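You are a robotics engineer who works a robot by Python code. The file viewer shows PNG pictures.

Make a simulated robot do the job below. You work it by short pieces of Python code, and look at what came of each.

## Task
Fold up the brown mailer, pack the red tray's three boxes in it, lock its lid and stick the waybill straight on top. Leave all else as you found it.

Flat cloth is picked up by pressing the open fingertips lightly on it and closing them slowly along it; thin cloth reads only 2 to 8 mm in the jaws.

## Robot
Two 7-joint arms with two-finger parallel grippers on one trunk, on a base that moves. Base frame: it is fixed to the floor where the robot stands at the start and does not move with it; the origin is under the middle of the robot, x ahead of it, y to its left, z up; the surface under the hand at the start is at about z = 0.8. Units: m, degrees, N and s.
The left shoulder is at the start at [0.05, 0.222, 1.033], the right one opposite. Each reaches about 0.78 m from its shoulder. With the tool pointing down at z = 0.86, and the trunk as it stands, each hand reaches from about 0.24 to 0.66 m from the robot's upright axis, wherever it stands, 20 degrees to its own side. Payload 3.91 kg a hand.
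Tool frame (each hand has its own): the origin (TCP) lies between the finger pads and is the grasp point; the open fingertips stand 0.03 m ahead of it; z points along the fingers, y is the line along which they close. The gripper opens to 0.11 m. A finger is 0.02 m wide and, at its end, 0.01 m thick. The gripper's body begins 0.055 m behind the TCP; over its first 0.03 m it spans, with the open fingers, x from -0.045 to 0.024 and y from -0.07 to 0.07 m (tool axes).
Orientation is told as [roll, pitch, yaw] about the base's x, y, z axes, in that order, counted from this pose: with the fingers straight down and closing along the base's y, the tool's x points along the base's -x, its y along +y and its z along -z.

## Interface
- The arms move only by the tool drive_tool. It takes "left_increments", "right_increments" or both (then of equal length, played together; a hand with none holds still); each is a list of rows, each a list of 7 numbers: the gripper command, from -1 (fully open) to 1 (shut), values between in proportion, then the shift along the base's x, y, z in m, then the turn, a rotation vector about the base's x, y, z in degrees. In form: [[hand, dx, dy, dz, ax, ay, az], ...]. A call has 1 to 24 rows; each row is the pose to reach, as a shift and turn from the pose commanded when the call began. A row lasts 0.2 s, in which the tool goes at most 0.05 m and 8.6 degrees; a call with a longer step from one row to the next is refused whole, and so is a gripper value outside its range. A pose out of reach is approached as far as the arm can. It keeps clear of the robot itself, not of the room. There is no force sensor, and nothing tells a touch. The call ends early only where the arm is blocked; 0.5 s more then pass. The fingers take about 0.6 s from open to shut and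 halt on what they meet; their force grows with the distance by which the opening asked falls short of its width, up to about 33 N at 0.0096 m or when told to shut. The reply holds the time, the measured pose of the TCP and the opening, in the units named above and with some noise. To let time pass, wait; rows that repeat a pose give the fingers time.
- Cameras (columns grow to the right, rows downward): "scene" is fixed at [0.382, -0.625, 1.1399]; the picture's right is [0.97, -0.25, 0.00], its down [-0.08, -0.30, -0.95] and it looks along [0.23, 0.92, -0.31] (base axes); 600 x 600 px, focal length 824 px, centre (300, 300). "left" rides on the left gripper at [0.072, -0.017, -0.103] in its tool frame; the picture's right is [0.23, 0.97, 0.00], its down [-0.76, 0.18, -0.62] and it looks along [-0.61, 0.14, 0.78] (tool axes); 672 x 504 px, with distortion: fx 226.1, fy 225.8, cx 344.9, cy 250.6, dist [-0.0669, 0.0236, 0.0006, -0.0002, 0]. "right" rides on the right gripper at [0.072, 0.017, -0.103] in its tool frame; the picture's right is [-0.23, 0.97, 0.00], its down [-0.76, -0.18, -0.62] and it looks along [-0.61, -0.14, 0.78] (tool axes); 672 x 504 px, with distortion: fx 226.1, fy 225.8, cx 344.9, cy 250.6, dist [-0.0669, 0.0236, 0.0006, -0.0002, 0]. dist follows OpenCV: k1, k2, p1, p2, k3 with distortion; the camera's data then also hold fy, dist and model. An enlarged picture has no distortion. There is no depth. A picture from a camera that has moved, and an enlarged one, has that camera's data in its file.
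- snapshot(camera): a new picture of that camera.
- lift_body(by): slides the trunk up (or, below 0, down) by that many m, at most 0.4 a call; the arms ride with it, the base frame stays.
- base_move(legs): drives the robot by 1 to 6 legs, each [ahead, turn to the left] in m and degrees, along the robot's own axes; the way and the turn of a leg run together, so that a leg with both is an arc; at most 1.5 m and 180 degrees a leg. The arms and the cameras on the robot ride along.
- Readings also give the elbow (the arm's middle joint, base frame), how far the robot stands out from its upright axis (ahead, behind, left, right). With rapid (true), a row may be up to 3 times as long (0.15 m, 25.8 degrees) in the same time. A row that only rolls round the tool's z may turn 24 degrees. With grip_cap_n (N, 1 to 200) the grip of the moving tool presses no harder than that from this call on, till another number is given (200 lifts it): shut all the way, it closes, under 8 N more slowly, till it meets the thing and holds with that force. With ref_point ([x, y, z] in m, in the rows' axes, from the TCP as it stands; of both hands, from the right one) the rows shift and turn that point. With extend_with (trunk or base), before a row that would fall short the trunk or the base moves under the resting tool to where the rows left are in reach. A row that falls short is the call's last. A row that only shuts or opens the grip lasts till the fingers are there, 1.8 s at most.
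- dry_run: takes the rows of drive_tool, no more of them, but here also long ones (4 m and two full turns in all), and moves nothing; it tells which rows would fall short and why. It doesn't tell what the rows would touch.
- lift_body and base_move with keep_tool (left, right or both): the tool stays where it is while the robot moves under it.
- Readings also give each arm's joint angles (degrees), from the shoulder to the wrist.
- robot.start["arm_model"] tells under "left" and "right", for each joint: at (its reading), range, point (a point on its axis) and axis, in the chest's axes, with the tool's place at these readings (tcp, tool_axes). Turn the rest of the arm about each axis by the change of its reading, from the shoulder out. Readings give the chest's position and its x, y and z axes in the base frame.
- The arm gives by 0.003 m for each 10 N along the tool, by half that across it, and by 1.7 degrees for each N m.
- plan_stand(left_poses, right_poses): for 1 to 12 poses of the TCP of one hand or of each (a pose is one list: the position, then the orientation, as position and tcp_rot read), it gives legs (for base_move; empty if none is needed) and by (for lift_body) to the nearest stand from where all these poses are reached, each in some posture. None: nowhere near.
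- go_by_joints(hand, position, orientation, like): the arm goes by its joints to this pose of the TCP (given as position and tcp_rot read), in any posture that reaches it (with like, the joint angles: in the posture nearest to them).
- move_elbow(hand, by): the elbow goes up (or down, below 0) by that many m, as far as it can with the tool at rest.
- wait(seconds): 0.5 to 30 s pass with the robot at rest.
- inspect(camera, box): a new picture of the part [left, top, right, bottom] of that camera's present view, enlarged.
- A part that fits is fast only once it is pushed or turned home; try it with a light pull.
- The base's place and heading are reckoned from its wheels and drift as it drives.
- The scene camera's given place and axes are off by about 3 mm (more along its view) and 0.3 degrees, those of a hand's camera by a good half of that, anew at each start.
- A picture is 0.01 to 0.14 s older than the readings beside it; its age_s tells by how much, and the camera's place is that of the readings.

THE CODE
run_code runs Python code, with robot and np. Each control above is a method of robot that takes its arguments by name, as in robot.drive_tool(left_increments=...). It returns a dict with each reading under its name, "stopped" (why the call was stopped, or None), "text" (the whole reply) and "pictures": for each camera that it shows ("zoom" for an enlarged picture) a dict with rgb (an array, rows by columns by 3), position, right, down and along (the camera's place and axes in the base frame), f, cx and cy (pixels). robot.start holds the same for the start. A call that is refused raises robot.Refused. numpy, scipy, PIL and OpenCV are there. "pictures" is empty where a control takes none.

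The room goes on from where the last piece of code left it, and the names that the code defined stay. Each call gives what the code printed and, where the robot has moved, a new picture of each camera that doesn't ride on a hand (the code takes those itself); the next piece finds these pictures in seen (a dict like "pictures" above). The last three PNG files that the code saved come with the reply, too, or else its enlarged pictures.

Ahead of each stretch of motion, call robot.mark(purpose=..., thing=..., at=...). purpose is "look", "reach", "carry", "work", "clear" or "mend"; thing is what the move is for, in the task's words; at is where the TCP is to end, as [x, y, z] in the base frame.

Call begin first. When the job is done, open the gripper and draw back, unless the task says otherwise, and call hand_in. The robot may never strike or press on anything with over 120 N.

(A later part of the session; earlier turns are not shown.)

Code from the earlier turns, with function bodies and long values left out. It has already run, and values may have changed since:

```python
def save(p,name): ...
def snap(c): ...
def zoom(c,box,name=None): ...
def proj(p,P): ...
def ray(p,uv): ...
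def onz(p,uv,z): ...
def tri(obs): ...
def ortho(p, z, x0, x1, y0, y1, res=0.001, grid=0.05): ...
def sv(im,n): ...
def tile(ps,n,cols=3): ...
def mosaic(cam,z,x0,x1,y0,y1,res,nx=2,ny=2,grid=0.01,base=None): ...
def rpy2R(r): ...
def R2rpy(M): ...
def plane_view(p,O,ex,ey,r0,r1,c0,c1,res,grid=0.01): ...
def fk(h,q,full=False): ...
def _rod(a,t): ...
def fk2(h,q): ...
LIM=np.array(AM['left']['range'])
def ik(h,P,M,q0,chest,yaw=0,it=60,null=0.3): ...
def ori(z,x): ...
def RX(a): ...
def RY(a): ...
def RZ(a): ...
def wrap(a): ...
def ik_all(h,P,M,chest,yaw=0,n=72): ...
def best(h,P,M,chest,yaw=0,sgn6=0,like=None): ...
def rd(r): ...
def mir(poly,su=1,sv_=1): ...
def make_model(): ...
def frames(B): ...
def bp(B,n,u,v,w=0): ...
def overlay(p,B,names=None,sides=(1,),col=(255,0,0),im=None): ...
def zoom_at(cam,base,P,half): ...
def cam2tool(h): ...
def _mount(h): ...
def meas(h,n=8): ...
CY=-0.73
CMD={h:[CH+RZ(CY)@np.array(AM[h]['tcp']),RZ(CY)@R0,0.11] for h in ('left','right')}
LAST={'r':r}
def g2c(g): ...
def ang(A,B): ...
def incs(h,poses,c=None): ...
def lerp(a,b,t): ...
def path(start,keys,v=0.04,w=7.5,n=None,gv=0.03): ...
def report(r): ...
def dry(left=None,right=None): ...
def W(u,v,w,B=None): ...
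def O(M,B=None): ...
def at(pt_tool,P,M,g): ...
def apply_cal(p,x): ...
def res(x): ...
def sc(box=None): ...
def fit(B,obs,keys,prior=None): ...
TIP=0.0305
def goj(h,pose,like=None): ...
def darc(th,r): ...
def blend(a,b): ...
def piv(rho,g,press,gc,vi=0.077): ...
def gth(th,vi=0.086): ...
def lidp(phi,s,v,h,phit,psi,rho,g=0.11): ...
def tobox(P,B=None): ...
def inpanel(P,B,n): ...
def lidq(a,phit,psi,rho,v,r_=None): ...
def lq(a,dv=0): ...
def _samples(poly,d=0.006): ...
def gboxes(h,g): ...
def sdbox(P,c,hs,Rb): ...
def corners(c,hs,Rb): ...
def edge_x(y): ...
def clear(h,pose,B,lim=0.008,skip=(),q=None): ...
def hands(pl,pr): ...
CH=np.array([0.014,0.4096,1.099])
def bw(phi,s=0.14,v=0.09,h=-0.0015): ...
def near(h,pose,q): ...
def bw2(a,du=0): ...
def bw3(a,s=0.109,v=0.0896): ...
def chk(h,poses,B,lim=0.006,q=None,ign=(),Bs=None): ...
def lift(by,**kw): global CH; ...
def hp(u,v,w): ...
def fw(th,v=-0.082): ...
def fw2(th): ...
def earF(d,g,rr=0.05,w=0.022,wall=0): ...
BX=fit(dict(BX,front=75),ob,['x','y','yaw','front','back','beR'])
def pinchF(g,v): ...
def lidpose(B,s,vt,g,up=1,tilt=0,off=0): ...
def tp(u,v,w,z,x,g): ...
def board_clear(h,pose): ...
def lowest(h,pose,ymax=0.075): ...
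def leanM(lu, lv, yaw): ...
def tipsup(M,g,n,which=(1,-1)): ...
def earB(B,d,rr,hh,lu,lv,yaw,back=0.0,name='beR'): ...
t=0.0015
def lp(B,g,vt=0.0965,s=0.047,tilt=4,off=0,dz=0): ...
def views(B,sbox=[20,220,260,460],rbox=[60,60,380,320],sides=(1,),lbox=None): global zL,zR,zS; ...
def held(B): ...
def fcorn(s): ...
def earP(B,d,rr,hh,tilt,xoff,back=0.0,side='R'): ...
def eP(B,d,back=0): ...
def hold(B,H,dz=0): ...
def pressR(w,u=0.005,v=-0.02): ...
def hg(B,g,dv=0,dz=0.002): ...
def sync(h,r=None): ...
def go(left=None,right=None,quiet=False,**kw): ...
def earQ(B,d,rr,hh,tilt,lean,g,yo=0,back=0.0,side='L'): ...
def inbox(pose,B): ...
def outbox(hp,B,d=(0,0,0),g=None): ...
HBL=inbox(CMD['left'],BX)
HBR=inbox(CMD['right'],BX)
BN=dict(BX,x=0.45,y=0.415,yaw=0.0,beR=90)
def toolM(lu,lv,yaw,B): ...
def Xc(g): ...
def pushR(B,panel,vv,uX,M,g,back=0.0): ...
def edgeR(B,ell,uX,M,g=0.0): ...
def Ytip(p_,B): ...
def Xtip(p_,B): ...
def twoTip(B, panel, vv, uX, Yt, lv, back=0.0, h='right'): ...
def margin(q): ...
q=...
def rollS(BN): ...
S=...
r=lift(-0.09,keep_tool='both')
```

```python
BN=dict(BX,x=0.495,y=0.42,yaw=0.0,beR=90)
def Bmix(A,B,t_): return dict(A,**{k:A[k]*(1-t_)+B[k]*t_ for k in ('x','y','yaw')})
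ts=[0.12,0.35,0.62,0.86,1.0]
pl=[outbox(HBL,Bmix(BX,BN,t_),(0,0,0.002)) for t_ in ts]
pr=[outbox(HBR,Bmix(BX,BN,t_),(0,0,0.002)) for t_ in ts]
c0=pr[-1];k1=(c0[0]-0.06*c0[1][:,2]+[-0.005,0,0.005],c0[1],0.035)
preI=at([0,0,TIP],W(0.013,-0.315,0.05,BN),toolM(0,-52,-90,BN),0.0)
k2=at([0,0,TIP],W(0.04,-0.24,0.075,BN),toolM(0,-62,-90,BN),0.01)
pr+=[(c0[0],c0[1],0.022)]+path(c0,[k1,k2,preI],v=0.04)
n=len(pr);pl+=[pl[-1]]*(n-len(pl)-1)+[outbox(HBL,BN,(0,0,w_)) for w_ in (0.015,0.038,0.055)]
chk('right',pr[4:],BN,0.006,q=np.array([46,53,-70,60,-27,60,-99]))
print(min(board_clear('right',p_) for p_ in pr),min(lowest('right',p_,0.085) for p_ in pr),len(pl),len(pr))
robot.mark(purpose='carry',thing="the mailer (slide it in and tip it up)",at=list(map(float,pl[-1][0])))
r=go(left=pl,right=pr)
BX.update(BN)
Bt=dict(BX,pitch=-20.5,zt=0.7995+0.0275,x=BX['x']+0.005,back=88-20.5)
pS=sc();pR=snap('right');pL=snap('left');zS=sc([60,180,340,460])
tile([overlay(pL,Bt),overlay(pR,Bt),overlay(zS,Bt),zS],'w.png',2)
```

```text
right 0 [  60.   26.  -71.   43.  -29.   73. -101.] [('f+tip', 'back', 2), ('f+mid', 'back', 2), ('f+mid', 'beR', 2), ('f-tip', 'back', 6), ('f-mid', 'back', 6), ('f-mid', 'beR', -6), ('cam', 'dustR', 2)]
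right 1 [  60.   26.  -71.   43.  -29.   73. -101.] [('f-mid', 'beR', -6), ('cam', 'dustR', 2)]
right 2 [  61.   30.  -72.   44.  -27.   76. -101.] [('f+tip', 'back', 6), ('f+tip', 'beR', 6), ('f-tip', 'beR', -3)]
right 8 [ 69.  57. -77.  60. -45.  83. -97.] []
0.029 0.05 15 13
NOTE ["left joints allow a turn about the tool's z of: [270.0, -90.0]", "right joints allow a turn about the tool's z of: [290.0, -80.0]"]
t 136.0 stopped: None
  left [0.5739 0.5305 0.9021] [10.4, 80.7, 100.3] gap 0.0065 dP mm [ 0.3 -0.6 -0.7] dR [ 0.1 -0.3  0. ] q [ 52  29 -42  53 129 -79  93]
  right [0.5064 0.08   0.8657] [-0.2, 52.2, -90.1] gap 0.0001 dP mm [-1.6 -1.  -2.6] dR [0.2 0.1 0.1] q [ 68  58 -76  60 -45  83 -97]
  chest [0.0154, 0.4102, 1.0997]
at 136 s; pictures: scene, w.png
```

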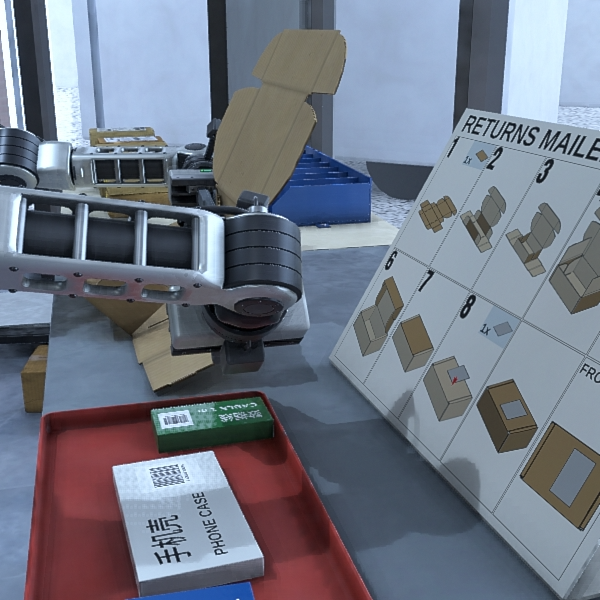

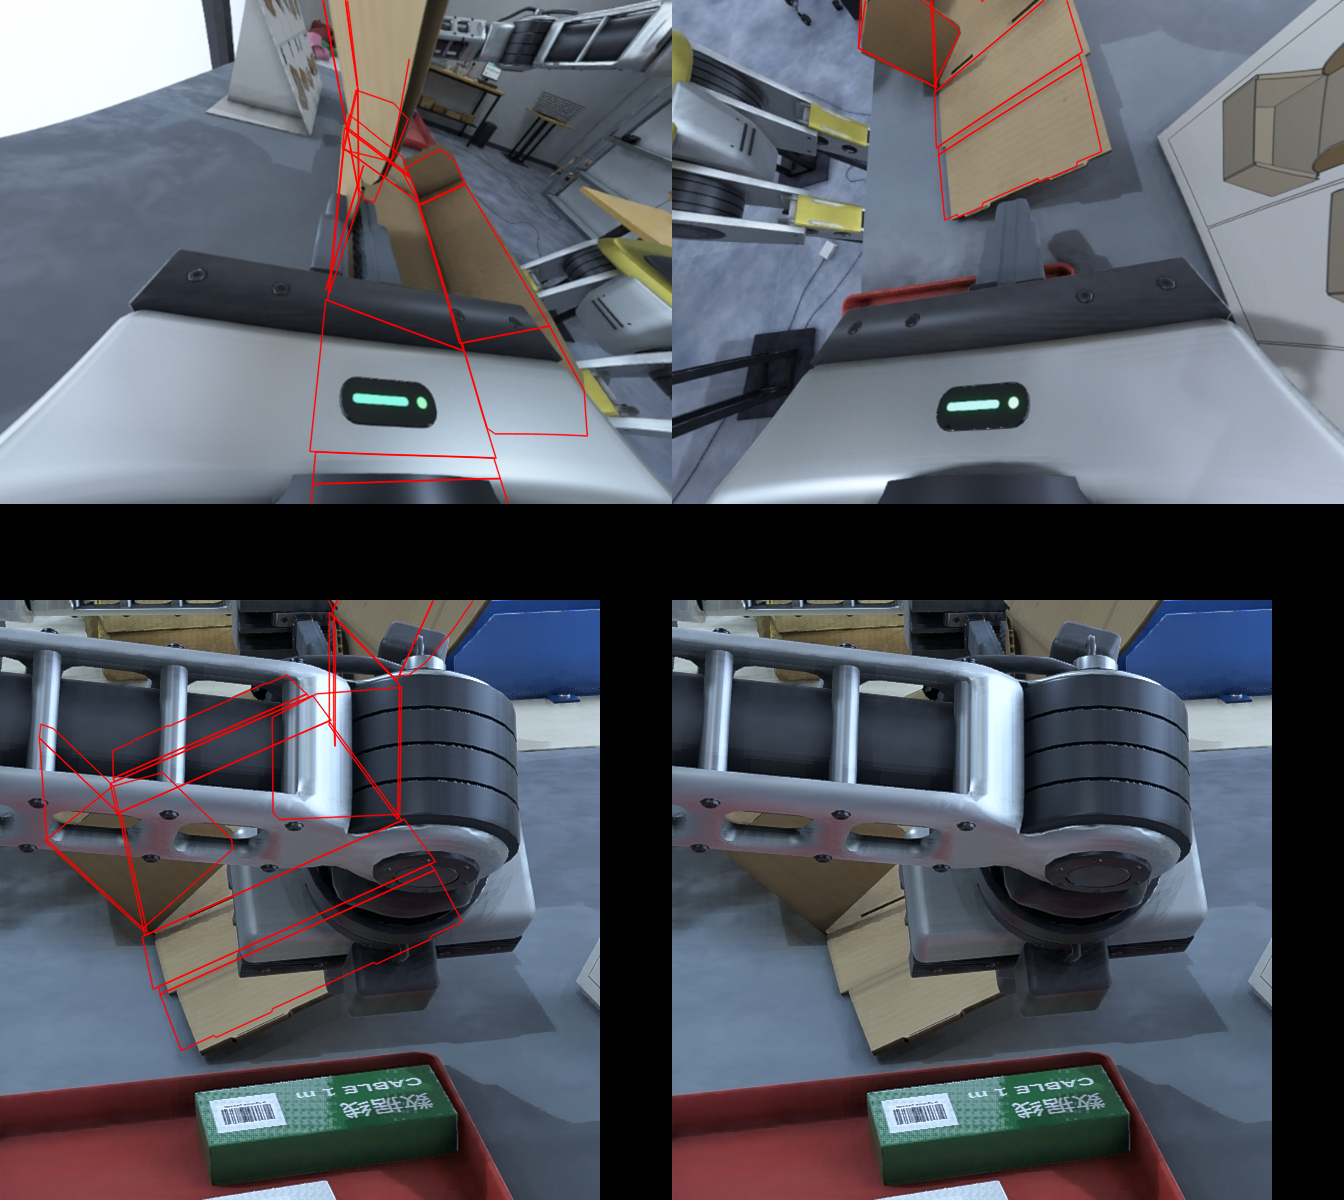

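```python
zR=zoom('right',[230,0,500,240])
obs=[(zS,(203,452),'inR',(-0.0725,-0.2875,0)),(zS,(167,392),'outR',(-0.0795,-0.2015,t)),(zS,(288,412),'inR',(-0.027,-0.2905,t)),
     (pR,(277,220),'inR',(-0.0725,-0.2875,t)),(pR,(439,151),'inR',(0.0725,-0.2875,t)),(pR,(420,53),'outR',(0.0795,-0.2015,t)),(pR,(267,150),'outR',(-0.0795,-0.2015,t)),(pR,(280,74),'base',(-0.056,-0.112,t)),(pR,(357,9),'base',(0.056,-0.112,t))]
Bt=fit(Bt,obs,['x','y','zt','yaw','pitch'])
for u_ in (-0.0725,-0.01,0.0,0.02,0.0725): print(u_,tobox(bp(Bt,'inR',u_,-0.2875,-t)).round(4))
tile([zR,overlay(zR,Bt),overlay(zS,Bt)],'w.png',2)
```

```text
{'x': np.float64(0.4999), 'y': np.float64(0.4192), 'zt': np.float64(0.8248), 'yaw': np.float64(1.5964), 'pitch': np.float64(-18.669)} res mm [[-2.4, 0.6], [-2.3, -1.4], [0.1, 0.8], [2.4, 0.6], [1.4, -0.1], [-2.5, 1.1], [1.2, -1.9], [-3.0, 0.8], [13.5, -10.1]]
-0.0725 [-0.0552 -0.2901  0.0022]
-0.01 [ 0.0039 -0.2884  0.0222]
0.0 [ 0.0134 -0.2881  0.0254]
0.02 [ 0.0324 -0.2876  0.0318]
0.0725 [ 0.0821 -0.2862  0.0486]
at 136 s; pictures: w.png
```

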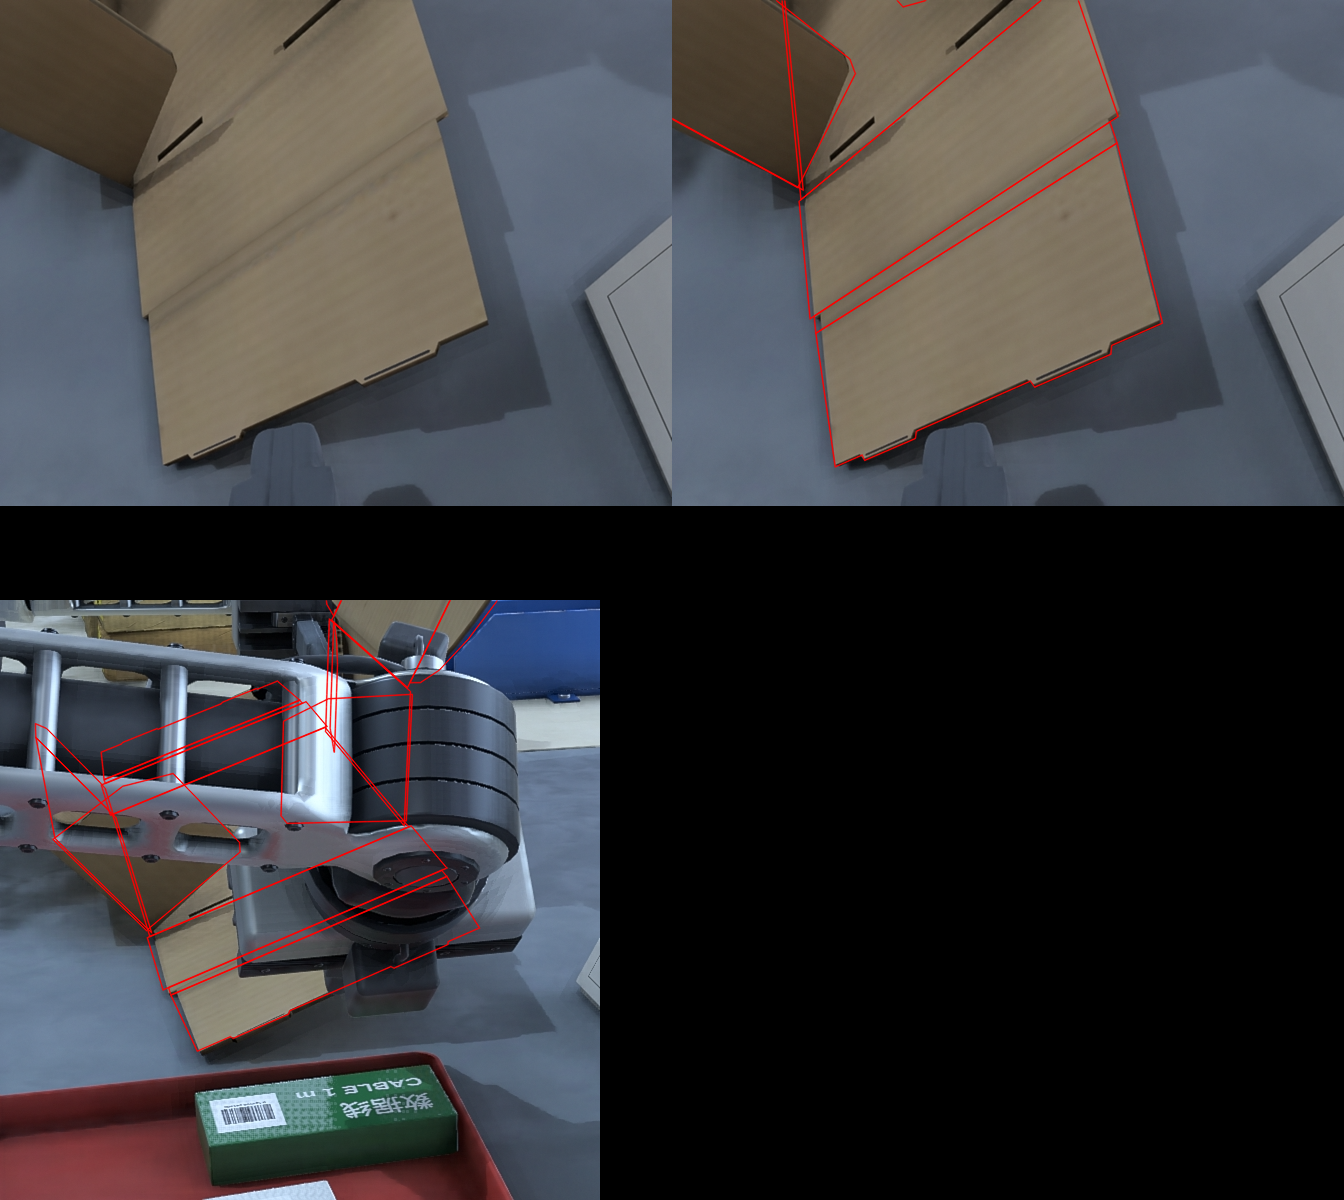

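```python
g0=onz(zS,(213,583),0.8025);dd=ray(zS,(208,542));o=zS['position'];s_=((g0-o)[:2]@dd[:2])/(dd[:2]@dd[:2]);print(g0,o+s_*dd)
zt_=(o+s_*dd)[2]
print([onz(zS,uv,zt_).round(3) for uv in ((208,542),(195,492),(430,466),(457,512))],[onz(zS,uv,0.8195).round(3) for uv in ((0,495),(425,453))])
def rollS(BN):
    S=[]
    for th,uX in ((16,.029),(24,.026),(33,.022)):
        b=dict(BN,outR=th);S.append((edgeR(b,0.021,uX,toolM(0,-50,-90,BN)),b))
    for th,vv,uX,lu,lv,g in ((42,.259,.017,-2,-50,0.0),(51,.254,.011,-7,-46,0.022),(59,.25,.004,-13,-42,0.045),(66,.247,-.003,-19,-38,0.068),(72,.245,-.008,-24,-34,0.09),(77,.243,-.011,-28,-31,0.105)):
        b=dict(BN,outR=th);S.append((pushR(b,'inR',vv,uX,toolM(lu,lv,-90,BN),g),b))
    return S
S=rollS(BX)
Mi=toolM(0,-50,-90,BX)
ins=[at([0,0,TIP],W(0.022,-0.308,0.028),Mi,0.0),at([0,0,TIP],W(0.0255,-0.304,0.013),Mi,0.0),at([0,0,TIP],W(0.0255,-0.289,0.0115),Mi,0.0),at([0,0,TIP],W(0.0255,-0.276,0.0115),Mi,0.0)]
print([lowest('right',p_,0.085) for p_ in ins],[board_clear('right',p_) for p_ in ins])
Bu=dict(Bt,pitch=-23.5,zt=Bt['zt']+0.006,x=Bt['x']+0.0025,back=64)
q=chk('right',ins,Bu,0.008)
for p_,b in S:
    q=near('right',p_,q);print(b['outR'],Xtip(p_,BX).round(3),q.round(0),clear('right',p_,b,0.004,q=q))
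```

```text
[0.4326 0.0035 0.8025] [0.4316 0.0035 0.8209]
[array([0.432, 0.004, 0.821]), array([0.431, 0.051, 0.821]), array([0.533, 0.05 , 0.821]), array([0.533, 0.003, 0.821])] [array([0.352, 0.073, 0.82 ]), array([0.534, 0.067, 0.82 ])]
[np.float64(0.05), np.float64(0.035), np.float64(0.038), np.float64(0.038)] [np.float64(0.091), np.float64(0.08), np.float64(0.079), np.float64(0.078)]
right 1 [ 66.  52. -77.  55. -48.  81. -99.] [('f+tip', 'table', 5), ('f-tip', 'table', 5)]
right 2 [ 65.  52. -75.  58. -49.  79. -97.] [('f+tip', 'inR', 8), ('f+tip', 'table', 3), ('f-tip', 'inR', 5), ('f-tip', 'table', 3)]
right 3 [ 64.  52. -74.  60. -50.  77. -95.] [('f+tip', 'inR', 0), ('f+tip', 'table', 3), ('f+mid', 'inR', 0), ('f-tip', 'inR', -2), ('f-tip', 'table', 3), ('f-mid', 'inR', -1)]
16 [ 0.024 -0.272  0.024] [ 65.  53. -73.  63. -51.  77. -93.] [('f+tip', 'inR', -1), ('f+mid', 'inR', 0), ('f-tip', 'inR', 0), ('f-mid', 'inR', 1)]
24 [ 0.021 -0.265  0.046] [ 66.  55. -72.  67. -51.  77. -89.] [('f+tip', 'inR', -1), ('f+mid', 'inR', 0), ('f-tip', 'inR', 0), ('f-mid', 'inR', 3)]
33 [ 0.017 -0.252  0.069] [ 67.  56. -71.  72. -52.  77. -84.] [('f+tip', 'inR', 0), ('f+mid', 'inR', 0), ('f-tip', 'inR', 0), ('f-mid', 'inR', 3)]
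42 [ 0.012 -0.232  0.084] [ 66.  57. -68.  79. -54.  74. -80.] [('f+tip', 'inR', 0), ('f+mid', 'inR', 0), ('f-tip', 'inR', 0), ('f-mid', 'inR', 0)]
51 [ 0.006 -0.215  0.095] [ 69.  62. -72.  92. -59.  66. -75.] [('f+tip', 'inR', 0), ('f+mid', 'inR', 2), ('f-tip', 'inR', 3)]
59 [-0.001 -0.199  0.103] [ 74.  66. -77. 104. -65.  57. -69.] [('f+tip', 'inR', 0), ('f+mid', 'inR', 4)]
66 [-0.007 -0.184  0.109] [ 68.  69. -72. 114. -79.  53. -59.] [('f+tip', 'inR', 1)]
72 [-0.012 -0.172  0.112] [ 63.  69. -68. 123. -93.  52. -48.] [('f+tip', 'inR', 1)]
77 [-0.015 -0.161  0.114] [  60.   68.  -66.  129. -105.   53.  -40.] [('f+tip', 'inR', 0)]
at 136 s; pictures: none, as the robot has not moved
```

```python
def tipped(h,th,B):
    pit=np.degrees(np.arcsin(max(0,h-0.005)/0.156))
    return dict(B,pitch=-pit,zt=0.7995+0.078*np.sin(np.radians(pit)),x=B['x']+0.078*(1-np.cos(np.radians(pit))),back=88-pit,outR=th)
hs=[0.05,0.028,0.008,-0.001]
mid=[edgeR(tipped(h_,th,BX),0.019,u_,Mi) for h_,th,u_ in zip(hs,(7,14,23,33),(0.024,0.026,0.026,0.022))]
for p_ in [ins[-1]]+mid: print(Xtip(p_,BX).round(4))
pr=ins+mid+[s_[0] for s_ in S[3:]]
pl=[outbox(HBL,BX,(0,0,w_)) for w_ in [0.062,0.067,0.067,0.067]+hs]
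robot.mark(purpose='work',thing="the mailer's right side wall",at=list(map(float,pr[-1][0])))
r=go(left=pl,right=pr)
BX.update(outR=77)
pS=sc();pR=snap('right');pL=snap('left');zS=sc([60,160,360,460])
tile([overlay(pL,BX),overlay(pR,BX),overlay(zS,BX),zS],'w.png',2)
```

```text
[ 0.0255 -0.276   0.0115]
[ 0.0162 -0.2786  0.0285]
[ 0.0161 -0.2752  0.0346]
[ 0.02   -0.2672  0.0463]
[ 0.0172 -0.2539  0.0699]
NOTE ["left joints allow a turn about the tool's z of: [260.0, -90.0]", "right joints allow a turn about the tool's z of: [210.0, -130.0]"]
t 139.2 stopped: None
  left [0.5746 0.5301 0.8476] [11.3, 81.0, 100.8] gap 0.0065 dP mm [ 1.  -1.   0.8] dR [-0.2 -0.2 -0.4] q [ 52  24 -43  42 129 -82  84]
  right [0.4217 0.2419 0.9112] [31.7, 27.1, -74.8] gap 0.1057 dP mm [ 0.5 -1.2 -0.8] dR [ 0.   0.1 -0.5] q [  78   70  -86  129 -103   46  -37]
  chest [0.0146, 0.4092, 1.0974]
at 139 s; pictures: scene, w.png
```

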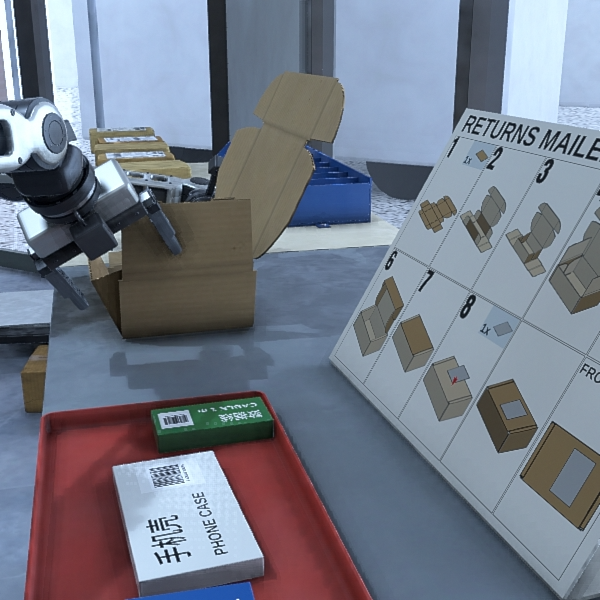

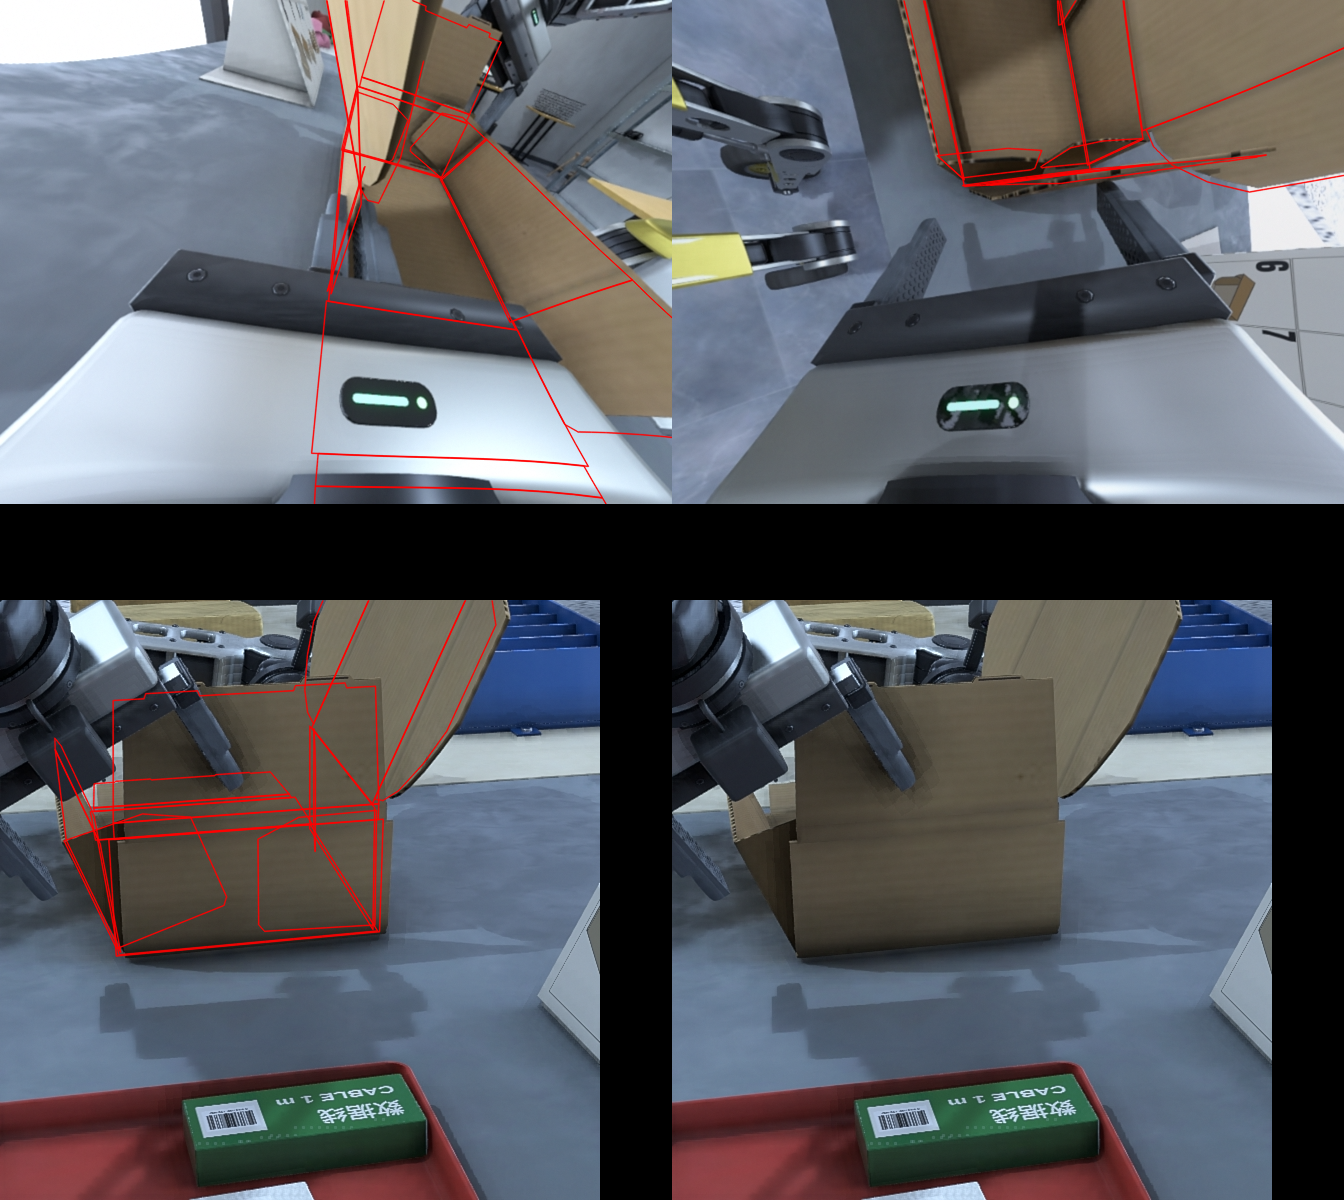

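```python
zR=zoom('right',[240,60,620,260]);zL=zoom('left',[360,0,560,200])
obs=[(zS,(118,241),'outR',(-0.0795,-0.2015,-t)),(zS,(393,221),'outR',(0.0795,-0.2015,-t)),(zS,(126,357),'outR',(-0.0795,-0.1225,0)),(zS,(388,334),'outR',(0.0795,-0.1225,0)),(zS,(381,80),'inR',(0.0725,-0.2875,-t)),(zS,(64,240),'front',(-0.154,-0.1155,0)),
 (pR,(604,149),'inR',(0.0725,-0.2875,0)),(pR,(470,137),'back',(0.157,-0.1155,0)),(pR,(268,163),'front',(-0.154,-0.1155,0)),(pL,(503,37),'inR',(-0.0725,-0.2875,t))]
Bt=fit(dict(BX,outR=68,topR=12,inR=8),obs,['x','y','yaw','outR','topR','inR','front'])
tile([overlay(zL,Bt),overlay(zR,Bt),overlay(zS,Bt),zR],'w.png',2)
```

```text
{'x': np.float64(0.5), 'y': np.float64(0.417), 'yaw': np.float64(-0.1431), 'outR': np.float64(78.426), 'topR': np.float64(3.7093), 'inR': np.float64(-0.4473), 'front': np.float64(67.0721)} res mm [[-0.5, -0.1], [-0.6, -0.4], [-1.0, 0.5], [0.1, -0.3], [0.5, 1.3], [1.0, 2.8], [-2.7, -3.1], [7.6, 5.3], [-0.4, -0.7], [-3.7, 3.2]]
at 139 s; pictures: w.png
```

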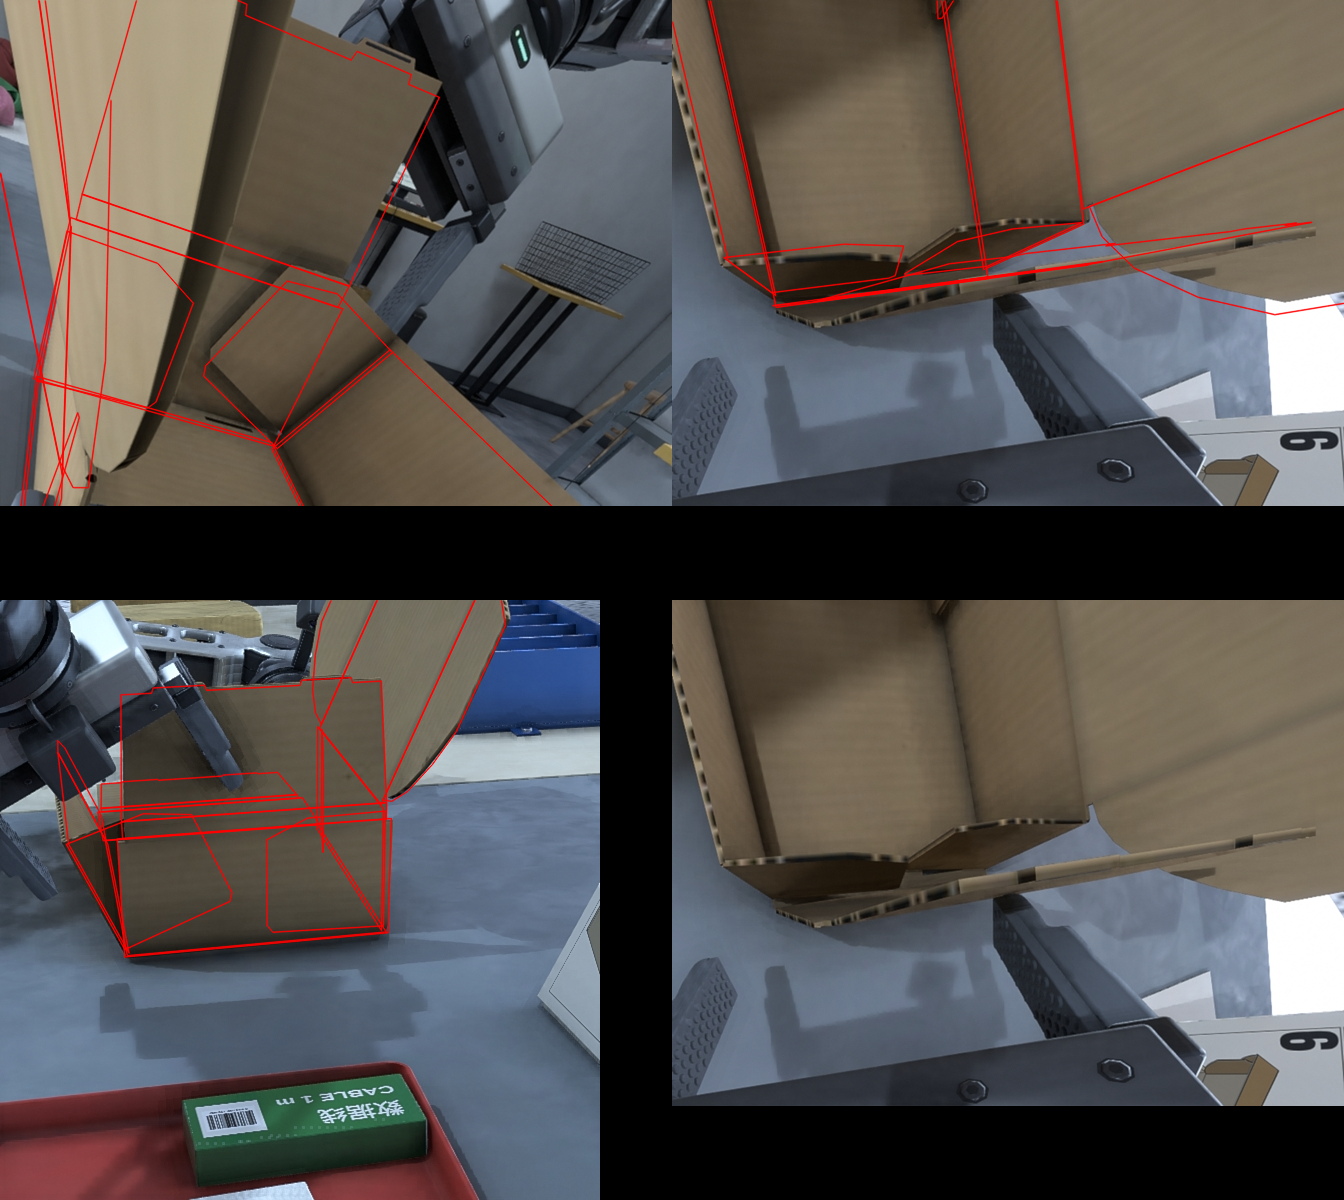

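```python
obs=obs[:6]+[(zR,(146,325),'outR',(-0.0795,-0.2015,0)),(zR,(285,285),'inR',(-0.0725,-0.2875,0)),(zR,(643,232),'inR',(0.0725,-0.2875,0)),(zR,(105,308),'outR',(-0.0795,-0.1225,0)),(zR,(51,263),'front',(-0.154,-0.1155,0)),(zR,(415,221),'back',(0.156,-0.1155,0)),
  (zR,(236,258),'feR',(-0.139,-0.1875,0)),(zR,(287,224),'beR',(0.139,-0.1875,0)),(zL,(441,81),'inR',(-0.0725,-0.2875,t)),(zL,(389,336),'front',(-0.154,-0.1155,t))]
Bt=fit(dict(Bt,outR=68,topR=12,inR=8),obs,['x','y','yaw','outR','topR','inR','front','feR','beR','back'])
tile([overlay(zL,Bt),overlay(zR,Bt),overlay(zS,Bt),zR],'w.png',2)
```

```text
{'x': np.float64(0.4994), 'y': np.float64(0.4169), 'yaw': np.float64(0.3551), 'outR': np.float64(77.0177), 'topR': np.float64(5.2387), 'inR': np.float64(-0.4082), 'front': np.float64(67.0466), 'feR': np.float64(82.4075), 'beR': np.float64(97.4618), 'back': np.float64(87.0324)} res mm [[0.3, 1.1], [0.3, 0.3], [-0.4, 0.7], [0.4, -0.5], [1.5, 1.9], [1.5, 3.0], [-2.7, -5.4], [-0.8, -0.6], [-2.7, -0.9], [-1.9, 0.6], [1.2, 0.3], [-0.0, 0.8], [-1.3, 0.0], [0.0, -0.0], [-4.7, 11.8], [-0.6, 8.9]]
at 139 s; pictures: w.png
```

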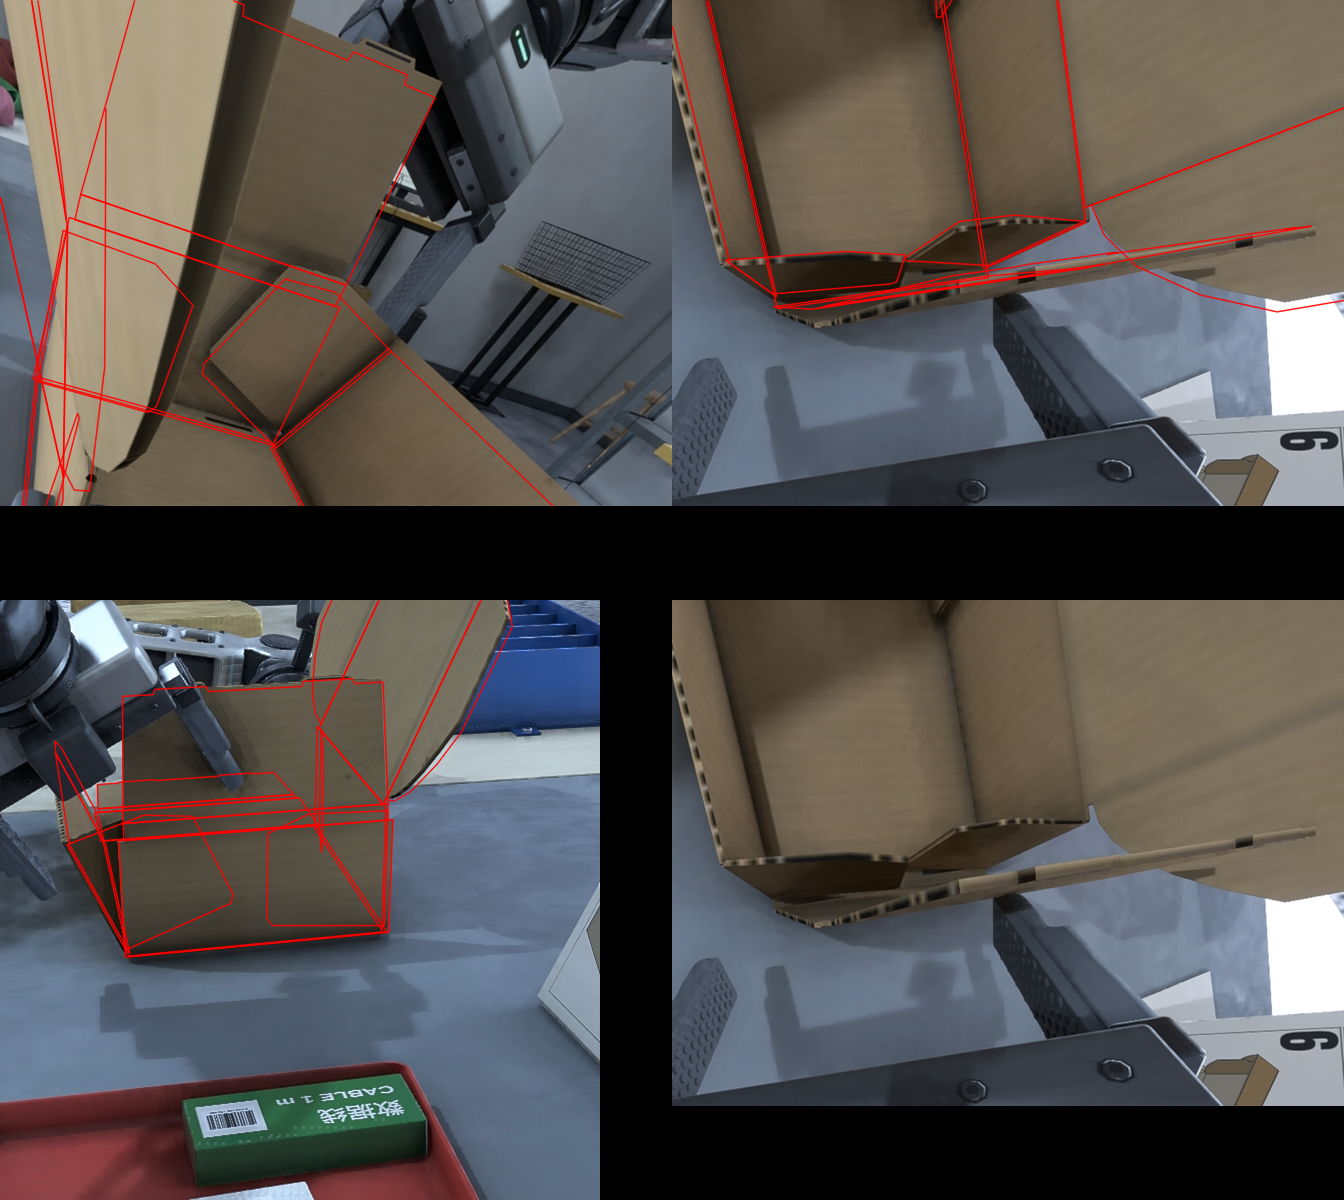

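```python
obs2=obs+[(zL,(276,440),'base',(-0.078,-0.1155,t)),(zL,(207,417),'base',(-0.026,-0.112,t)),(pL,(630,281),'front',(-0.154,0.1155,t))][:2]
Bt=fit(dict(Bt,outR=68,topR=12,inR=8,roll=-2,zt=0.803),obs2,['x','y','zt','roll','yaw','outR','topR','inR','front','feR','beR','back'])
print(tobox(bp(Bt,'base',0,-0.1225,-t)),tobox(bp(Bt,'base',0,0.1225,-t)))
tile([overlay(zL,Bt),overlay(zR,Bt),overlay(zS,Bt),overlay(pL,Bt)],'w.png',2)
```

```text
{'x': np.float64(0.4986), 'y': np.float64(0.4133), 'zt': np.float64(0.7987), 'roll': np.float64(-1.9726), 'yaw': np.float64(0.2514), 'outR': np.float64(73.3048), 'topR': np.float64(31.1464), 'inR': np.float64(-24.3014), 'front': np.float64(67.5736), 'feR': np.float64(82.1533), 'beR': np.float64(98.1297), 'back': np.float64(87.9938)} res mm [[-0.6, 0.0], [0.5, -0.7], [-1.5, -1.3], [0.1, -2.5], [0.6, -0.4], [0.8, -0.0], [-1.7, 0.3], [0.0, -0.0], [2.8, -0.3], [-1.6, 3.6], [1.1, 0.2], [1.8, 0.6], [0.1, -0.0], [-0.6, 0.0], [-0.8, 6.8], [2.5, 4.0], [0.2, 0.1], [-3.4, 3.4]]
[ 0.0041 -0.1292  0.0034] [ 0.003   0.1157 -0.005 ]
at 139 s; pictures: w.png
```

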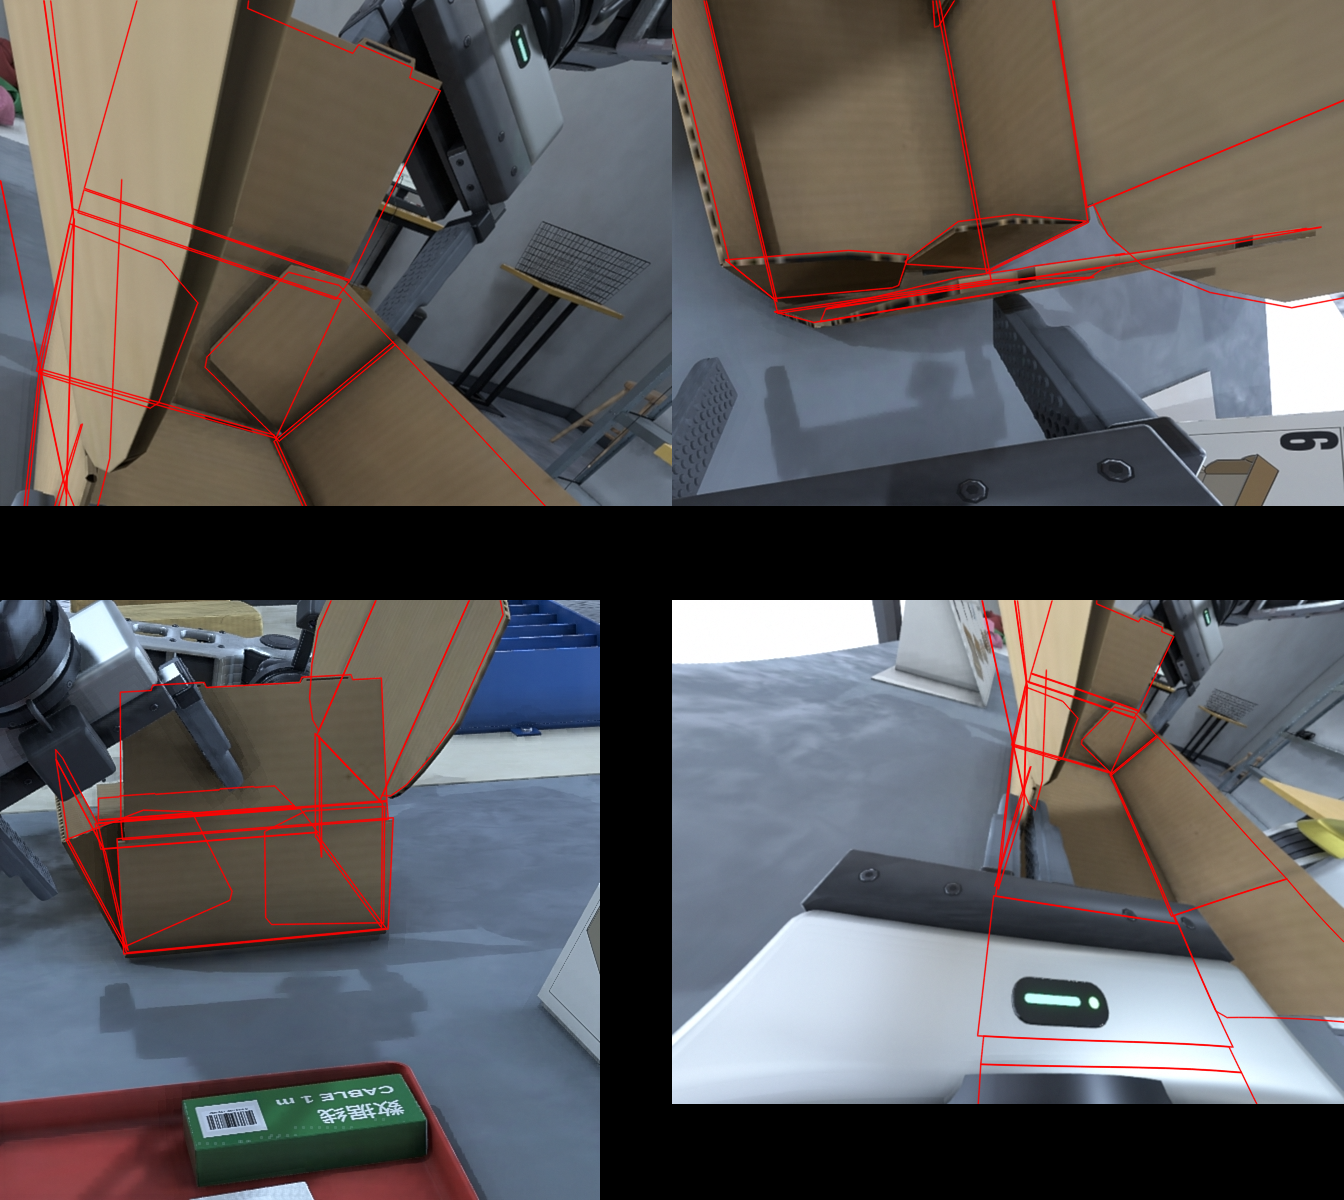

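```python
BX.update(x=0.499,y=0.416,yaw=0.3,front=67.5,feR=82,beR=97,back=88,outR=75,topR=5,inR=2)
S=[]
for th,Yt,lv,fr in ((79,(-.111,-.143,.064),-29,67.5),(82,(-.111,-.128,.063),-27,67.5),(85,(-.109,-.114,.062),-25,67.5),(87,(-.099,-.111,.063),-24,74),(88.5,(-.089,-.11,.064),-23,82),(90,(-.0815,-.109,.064),-23,88)):
    b=dict(BX,outR=th,front=fr,feR=85);S.append((twoTip(b,'inR',.243,-.015,Yt,lv),b))
S2=[]
for al,be,vv,Yt,lv in ((18,5,.243,(-.081,-.105,.064),-21),(32,9,.244,(-.081,-.10,.063),-18),(46,13,.246,(-.081,-.093,.061),-14),(60,17,.249,(-.081,-.086,.057),-10),(72,22,.252,(-.081,-.08,.053),-6),(81,30,.256,(-.081,-.077,.049),-3),(86,42,.26,(-.081,-.076,.046),0),(87,55,.264,(-.081,-.079,.042),0)):
    b=dict(BX,outR=92,topR=al,inR=be,front=88,feR=90);S2.append((twoTip(b,'inR',vv,-.015,Yt,lv),b))
q=np.array(LAST['r']['right_joint angles']);p0=CMD['right']
for p_,b in S+S2:
    q=near('right',p_,q)
    print(b['outR'],b.get('topR',0)+b.get('inR',0),Xtip(p_,BX).round(3),Ytip(p_,BX).round(3),round(p_[2],3),round(ang(p0[1],p_[1]),1),q.round(0),clear('right',p_,b,0.004,q=q));p0=p_
dry(right=[s_[0] for s_ in S+S2])
```

```text
79 7 [-0.019 -0.151  0.117] [-0.111 -0.143  0.064] 0.107 4.8 [  82.   70.  -92.  131. -113.   43.  -26.] [('f+tip', 'inR', 0)]
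82 7 [-0.019 -0.145  0.119] [-0.111 -0.128  0.063] 0.109 6.5 [  80.   66.  -90.  135. -125.   50.  -10.] [('f+tip', 'inR', 1)]
85 7 [-0.019 -0.139  0.12 ] [-0.109 -0.114  0.062] 0.11 6.2 [  78.   60.  -89.  137. -133.   59.    2.] [('f+tip', 'inR', 1), ('f-tip', 'front', 3)]
87 7 [-0.019 -0.135  0.12 ] [-0.099 -0.111  0.063] 0.101 2.9 [  77.   58.  -88.  137. -138.   62.    5.] [('f+tip', 'inR', 1), ('f-tip', 'front', 1), ('f-tip', 'feR', 2)]
88.5 7 [-0.019 -0.132  0.12 ] [-0.089 -0.11   0.064] 0.093 3.1 [  76.   57.  -88.  137. -143.   64.    7.] [('f+tip', 'inR', 1), ('f-tip', 'front', 1), ('f-tip', 'feR', 1)]
90 7 [-0.018 -0.129  0.12 ] [-0.081 -0.109  0.064] 0.087 3.4 [  74.   57.  -89.  138. -149.   62.    7.] [('f+tip', 'inR', 1), ('f-tip', 'front', 0), ('f-tip', 'feR', 0), ('f-tip', 'outR', 3)]
92 23 [-0.019 -0.112  0.12 ] [-0.081 -0.105  0.064] 0.084 9.4 [  75.   58.  -89.  136. -143.   56.   -4.] [('f+tip', 'inR', 1), ('f-tip', 'front', -1), ('f-tip', 'feR', -1), ('f-tip', 'outR', 3)]
92 41 [-0.019 -0.098  0.115] [-0.081 -0.1    0.063] 0.081 6.2 [  76.   55.  -88.  133. -136.   57.  -12.] [('f+tip', 'inR', 1), ('f-tip', 'front', -2), ('f-tip', 'feR', 2)]
92 59 [-0.019 -0.086  0.107] [-0.081 -0.093  0.061] 0.078 6.3 [  78.   50.  -87.  130. -130.   64.  -16.] [('f+tip', 'inR', 0), ('f-tip', 'front', -2)]
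92 77 [-0.019 -0.076  0.094] [-0.081 -0.086  0.057] 0.073 7.3 [  79.   44.  -86.  126. -124.   72.  -18.] [('f+tip', 'inR', 1), ('f-tip', 'front', -1)]
92 94 [-0.019 -0.07   0.083] [-0.081 -0.08   0.053] 0.069 6.9 [  78.   38.  -85.  121. -121.   80.  -17.] [('f+tip', 'inR', 0), ('f-tip', 'front', -1)]
92 111 [-0.019 -0.067  0.07 ] [-0.081 -0.077  0.049] 0.066 7.5 [  79.   33.  -84.  115. -115.   85.  -20.] [('f+tip', 'inR', 1), ('f-tip', 'front', -1)]
92 128 [-0.02  -0.067  0.056] [-0.081 -0.076  0.046] 0.063 10.0 [  79.   27.  -83.  106. -108.   91.  -22.] [('f+tip', 'inR', 1), ('f-tip', 'front', -1), ('f-mid', 'front', 2)]
92 142 [-0.02  -0.071  0.045] [-0.081 -0.079  0.042] 0.062 7.0 [  78.   26.  -82.   99. -102.   93.  -26.] [('f+tip', 'inR', 2), ('f-tip', 'front', -1), ('f-tip', 'inR', 4), ('f-mid', 'front', -1)]
dry 14 every row is in reach
at 139 s; pictures: scene
```

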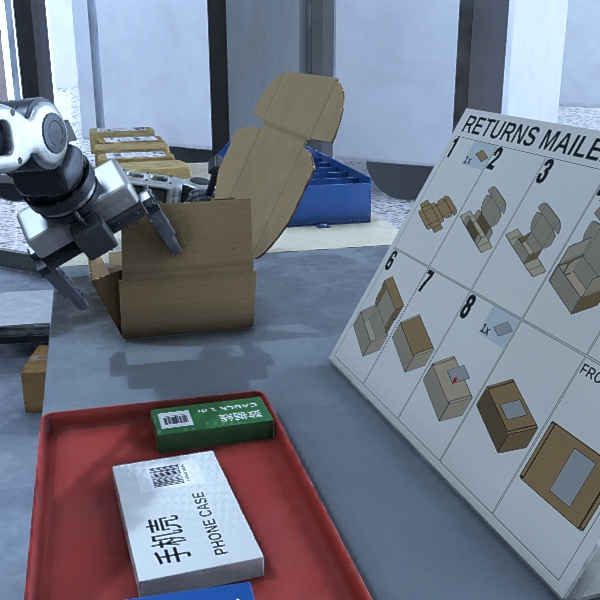

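```python
S=[]
for th,Yt,lv,fr in ((79,(-.111,-.143,.064),-29,67.5),(82,(-.111,-.128,.063),-27,67.5),(85,(-.109,-.113,.062),-25,67.5),(87,(-.099,-.109,.063),-24,74),(88.5,(-.089,-.107,.064),-23,82),(90,(-.0815,-.105,.064),-23,88)):
    b=dict(BX,outR=th,front=fr,feR=85);S.append((twoTip(b,'inR',.243,-.015,Yt,lv),b))
pr=[s_[0] for s_ in S]
robot.mark(purpose='work',thing="the mailer's right side wall and front wall",at=list(map(float,pr[-1][0])))
r=go(right=pr+[pr[-1]])
BX.update(S[-1][1])
pS=sc();pR=snap('right');pL=snap('left');zS=sc([60,160,300,400]);zL=zoom('left',[360,0,560,200]);zR=zoom('right',[200,40,620,300])
tile([overlay(zL,BX),overlay(zR,BX),overlay(zS,BX),zR],'w.png',2)
```

```text
NOTE ["right joints allow a turn about the tool's z of: [220.0, -230.0]"]
t 140.8 stopped: None
  left [0.575  0.5308 0.8485] [11.0, 80.8, 101.1] gap 0.0065 dP mm [ 1.4 -0.3  1.7] dR [ 0.  -0.3  0.2] q [ 51  24 -43  42 129 -82  83]
  right [0.4277 0.2894 0.9114] [44.1, 22.8, -89.4] gap 0.088 dP mm [-0.8 -0.8 -0.4] dR [-0.2 -0.   0.1] q [  72   55  -87  138 -150   68   10]
  chest [0.0148, 0.4112, 1.0999]
at 141 s; pictures: scene, w.png
```

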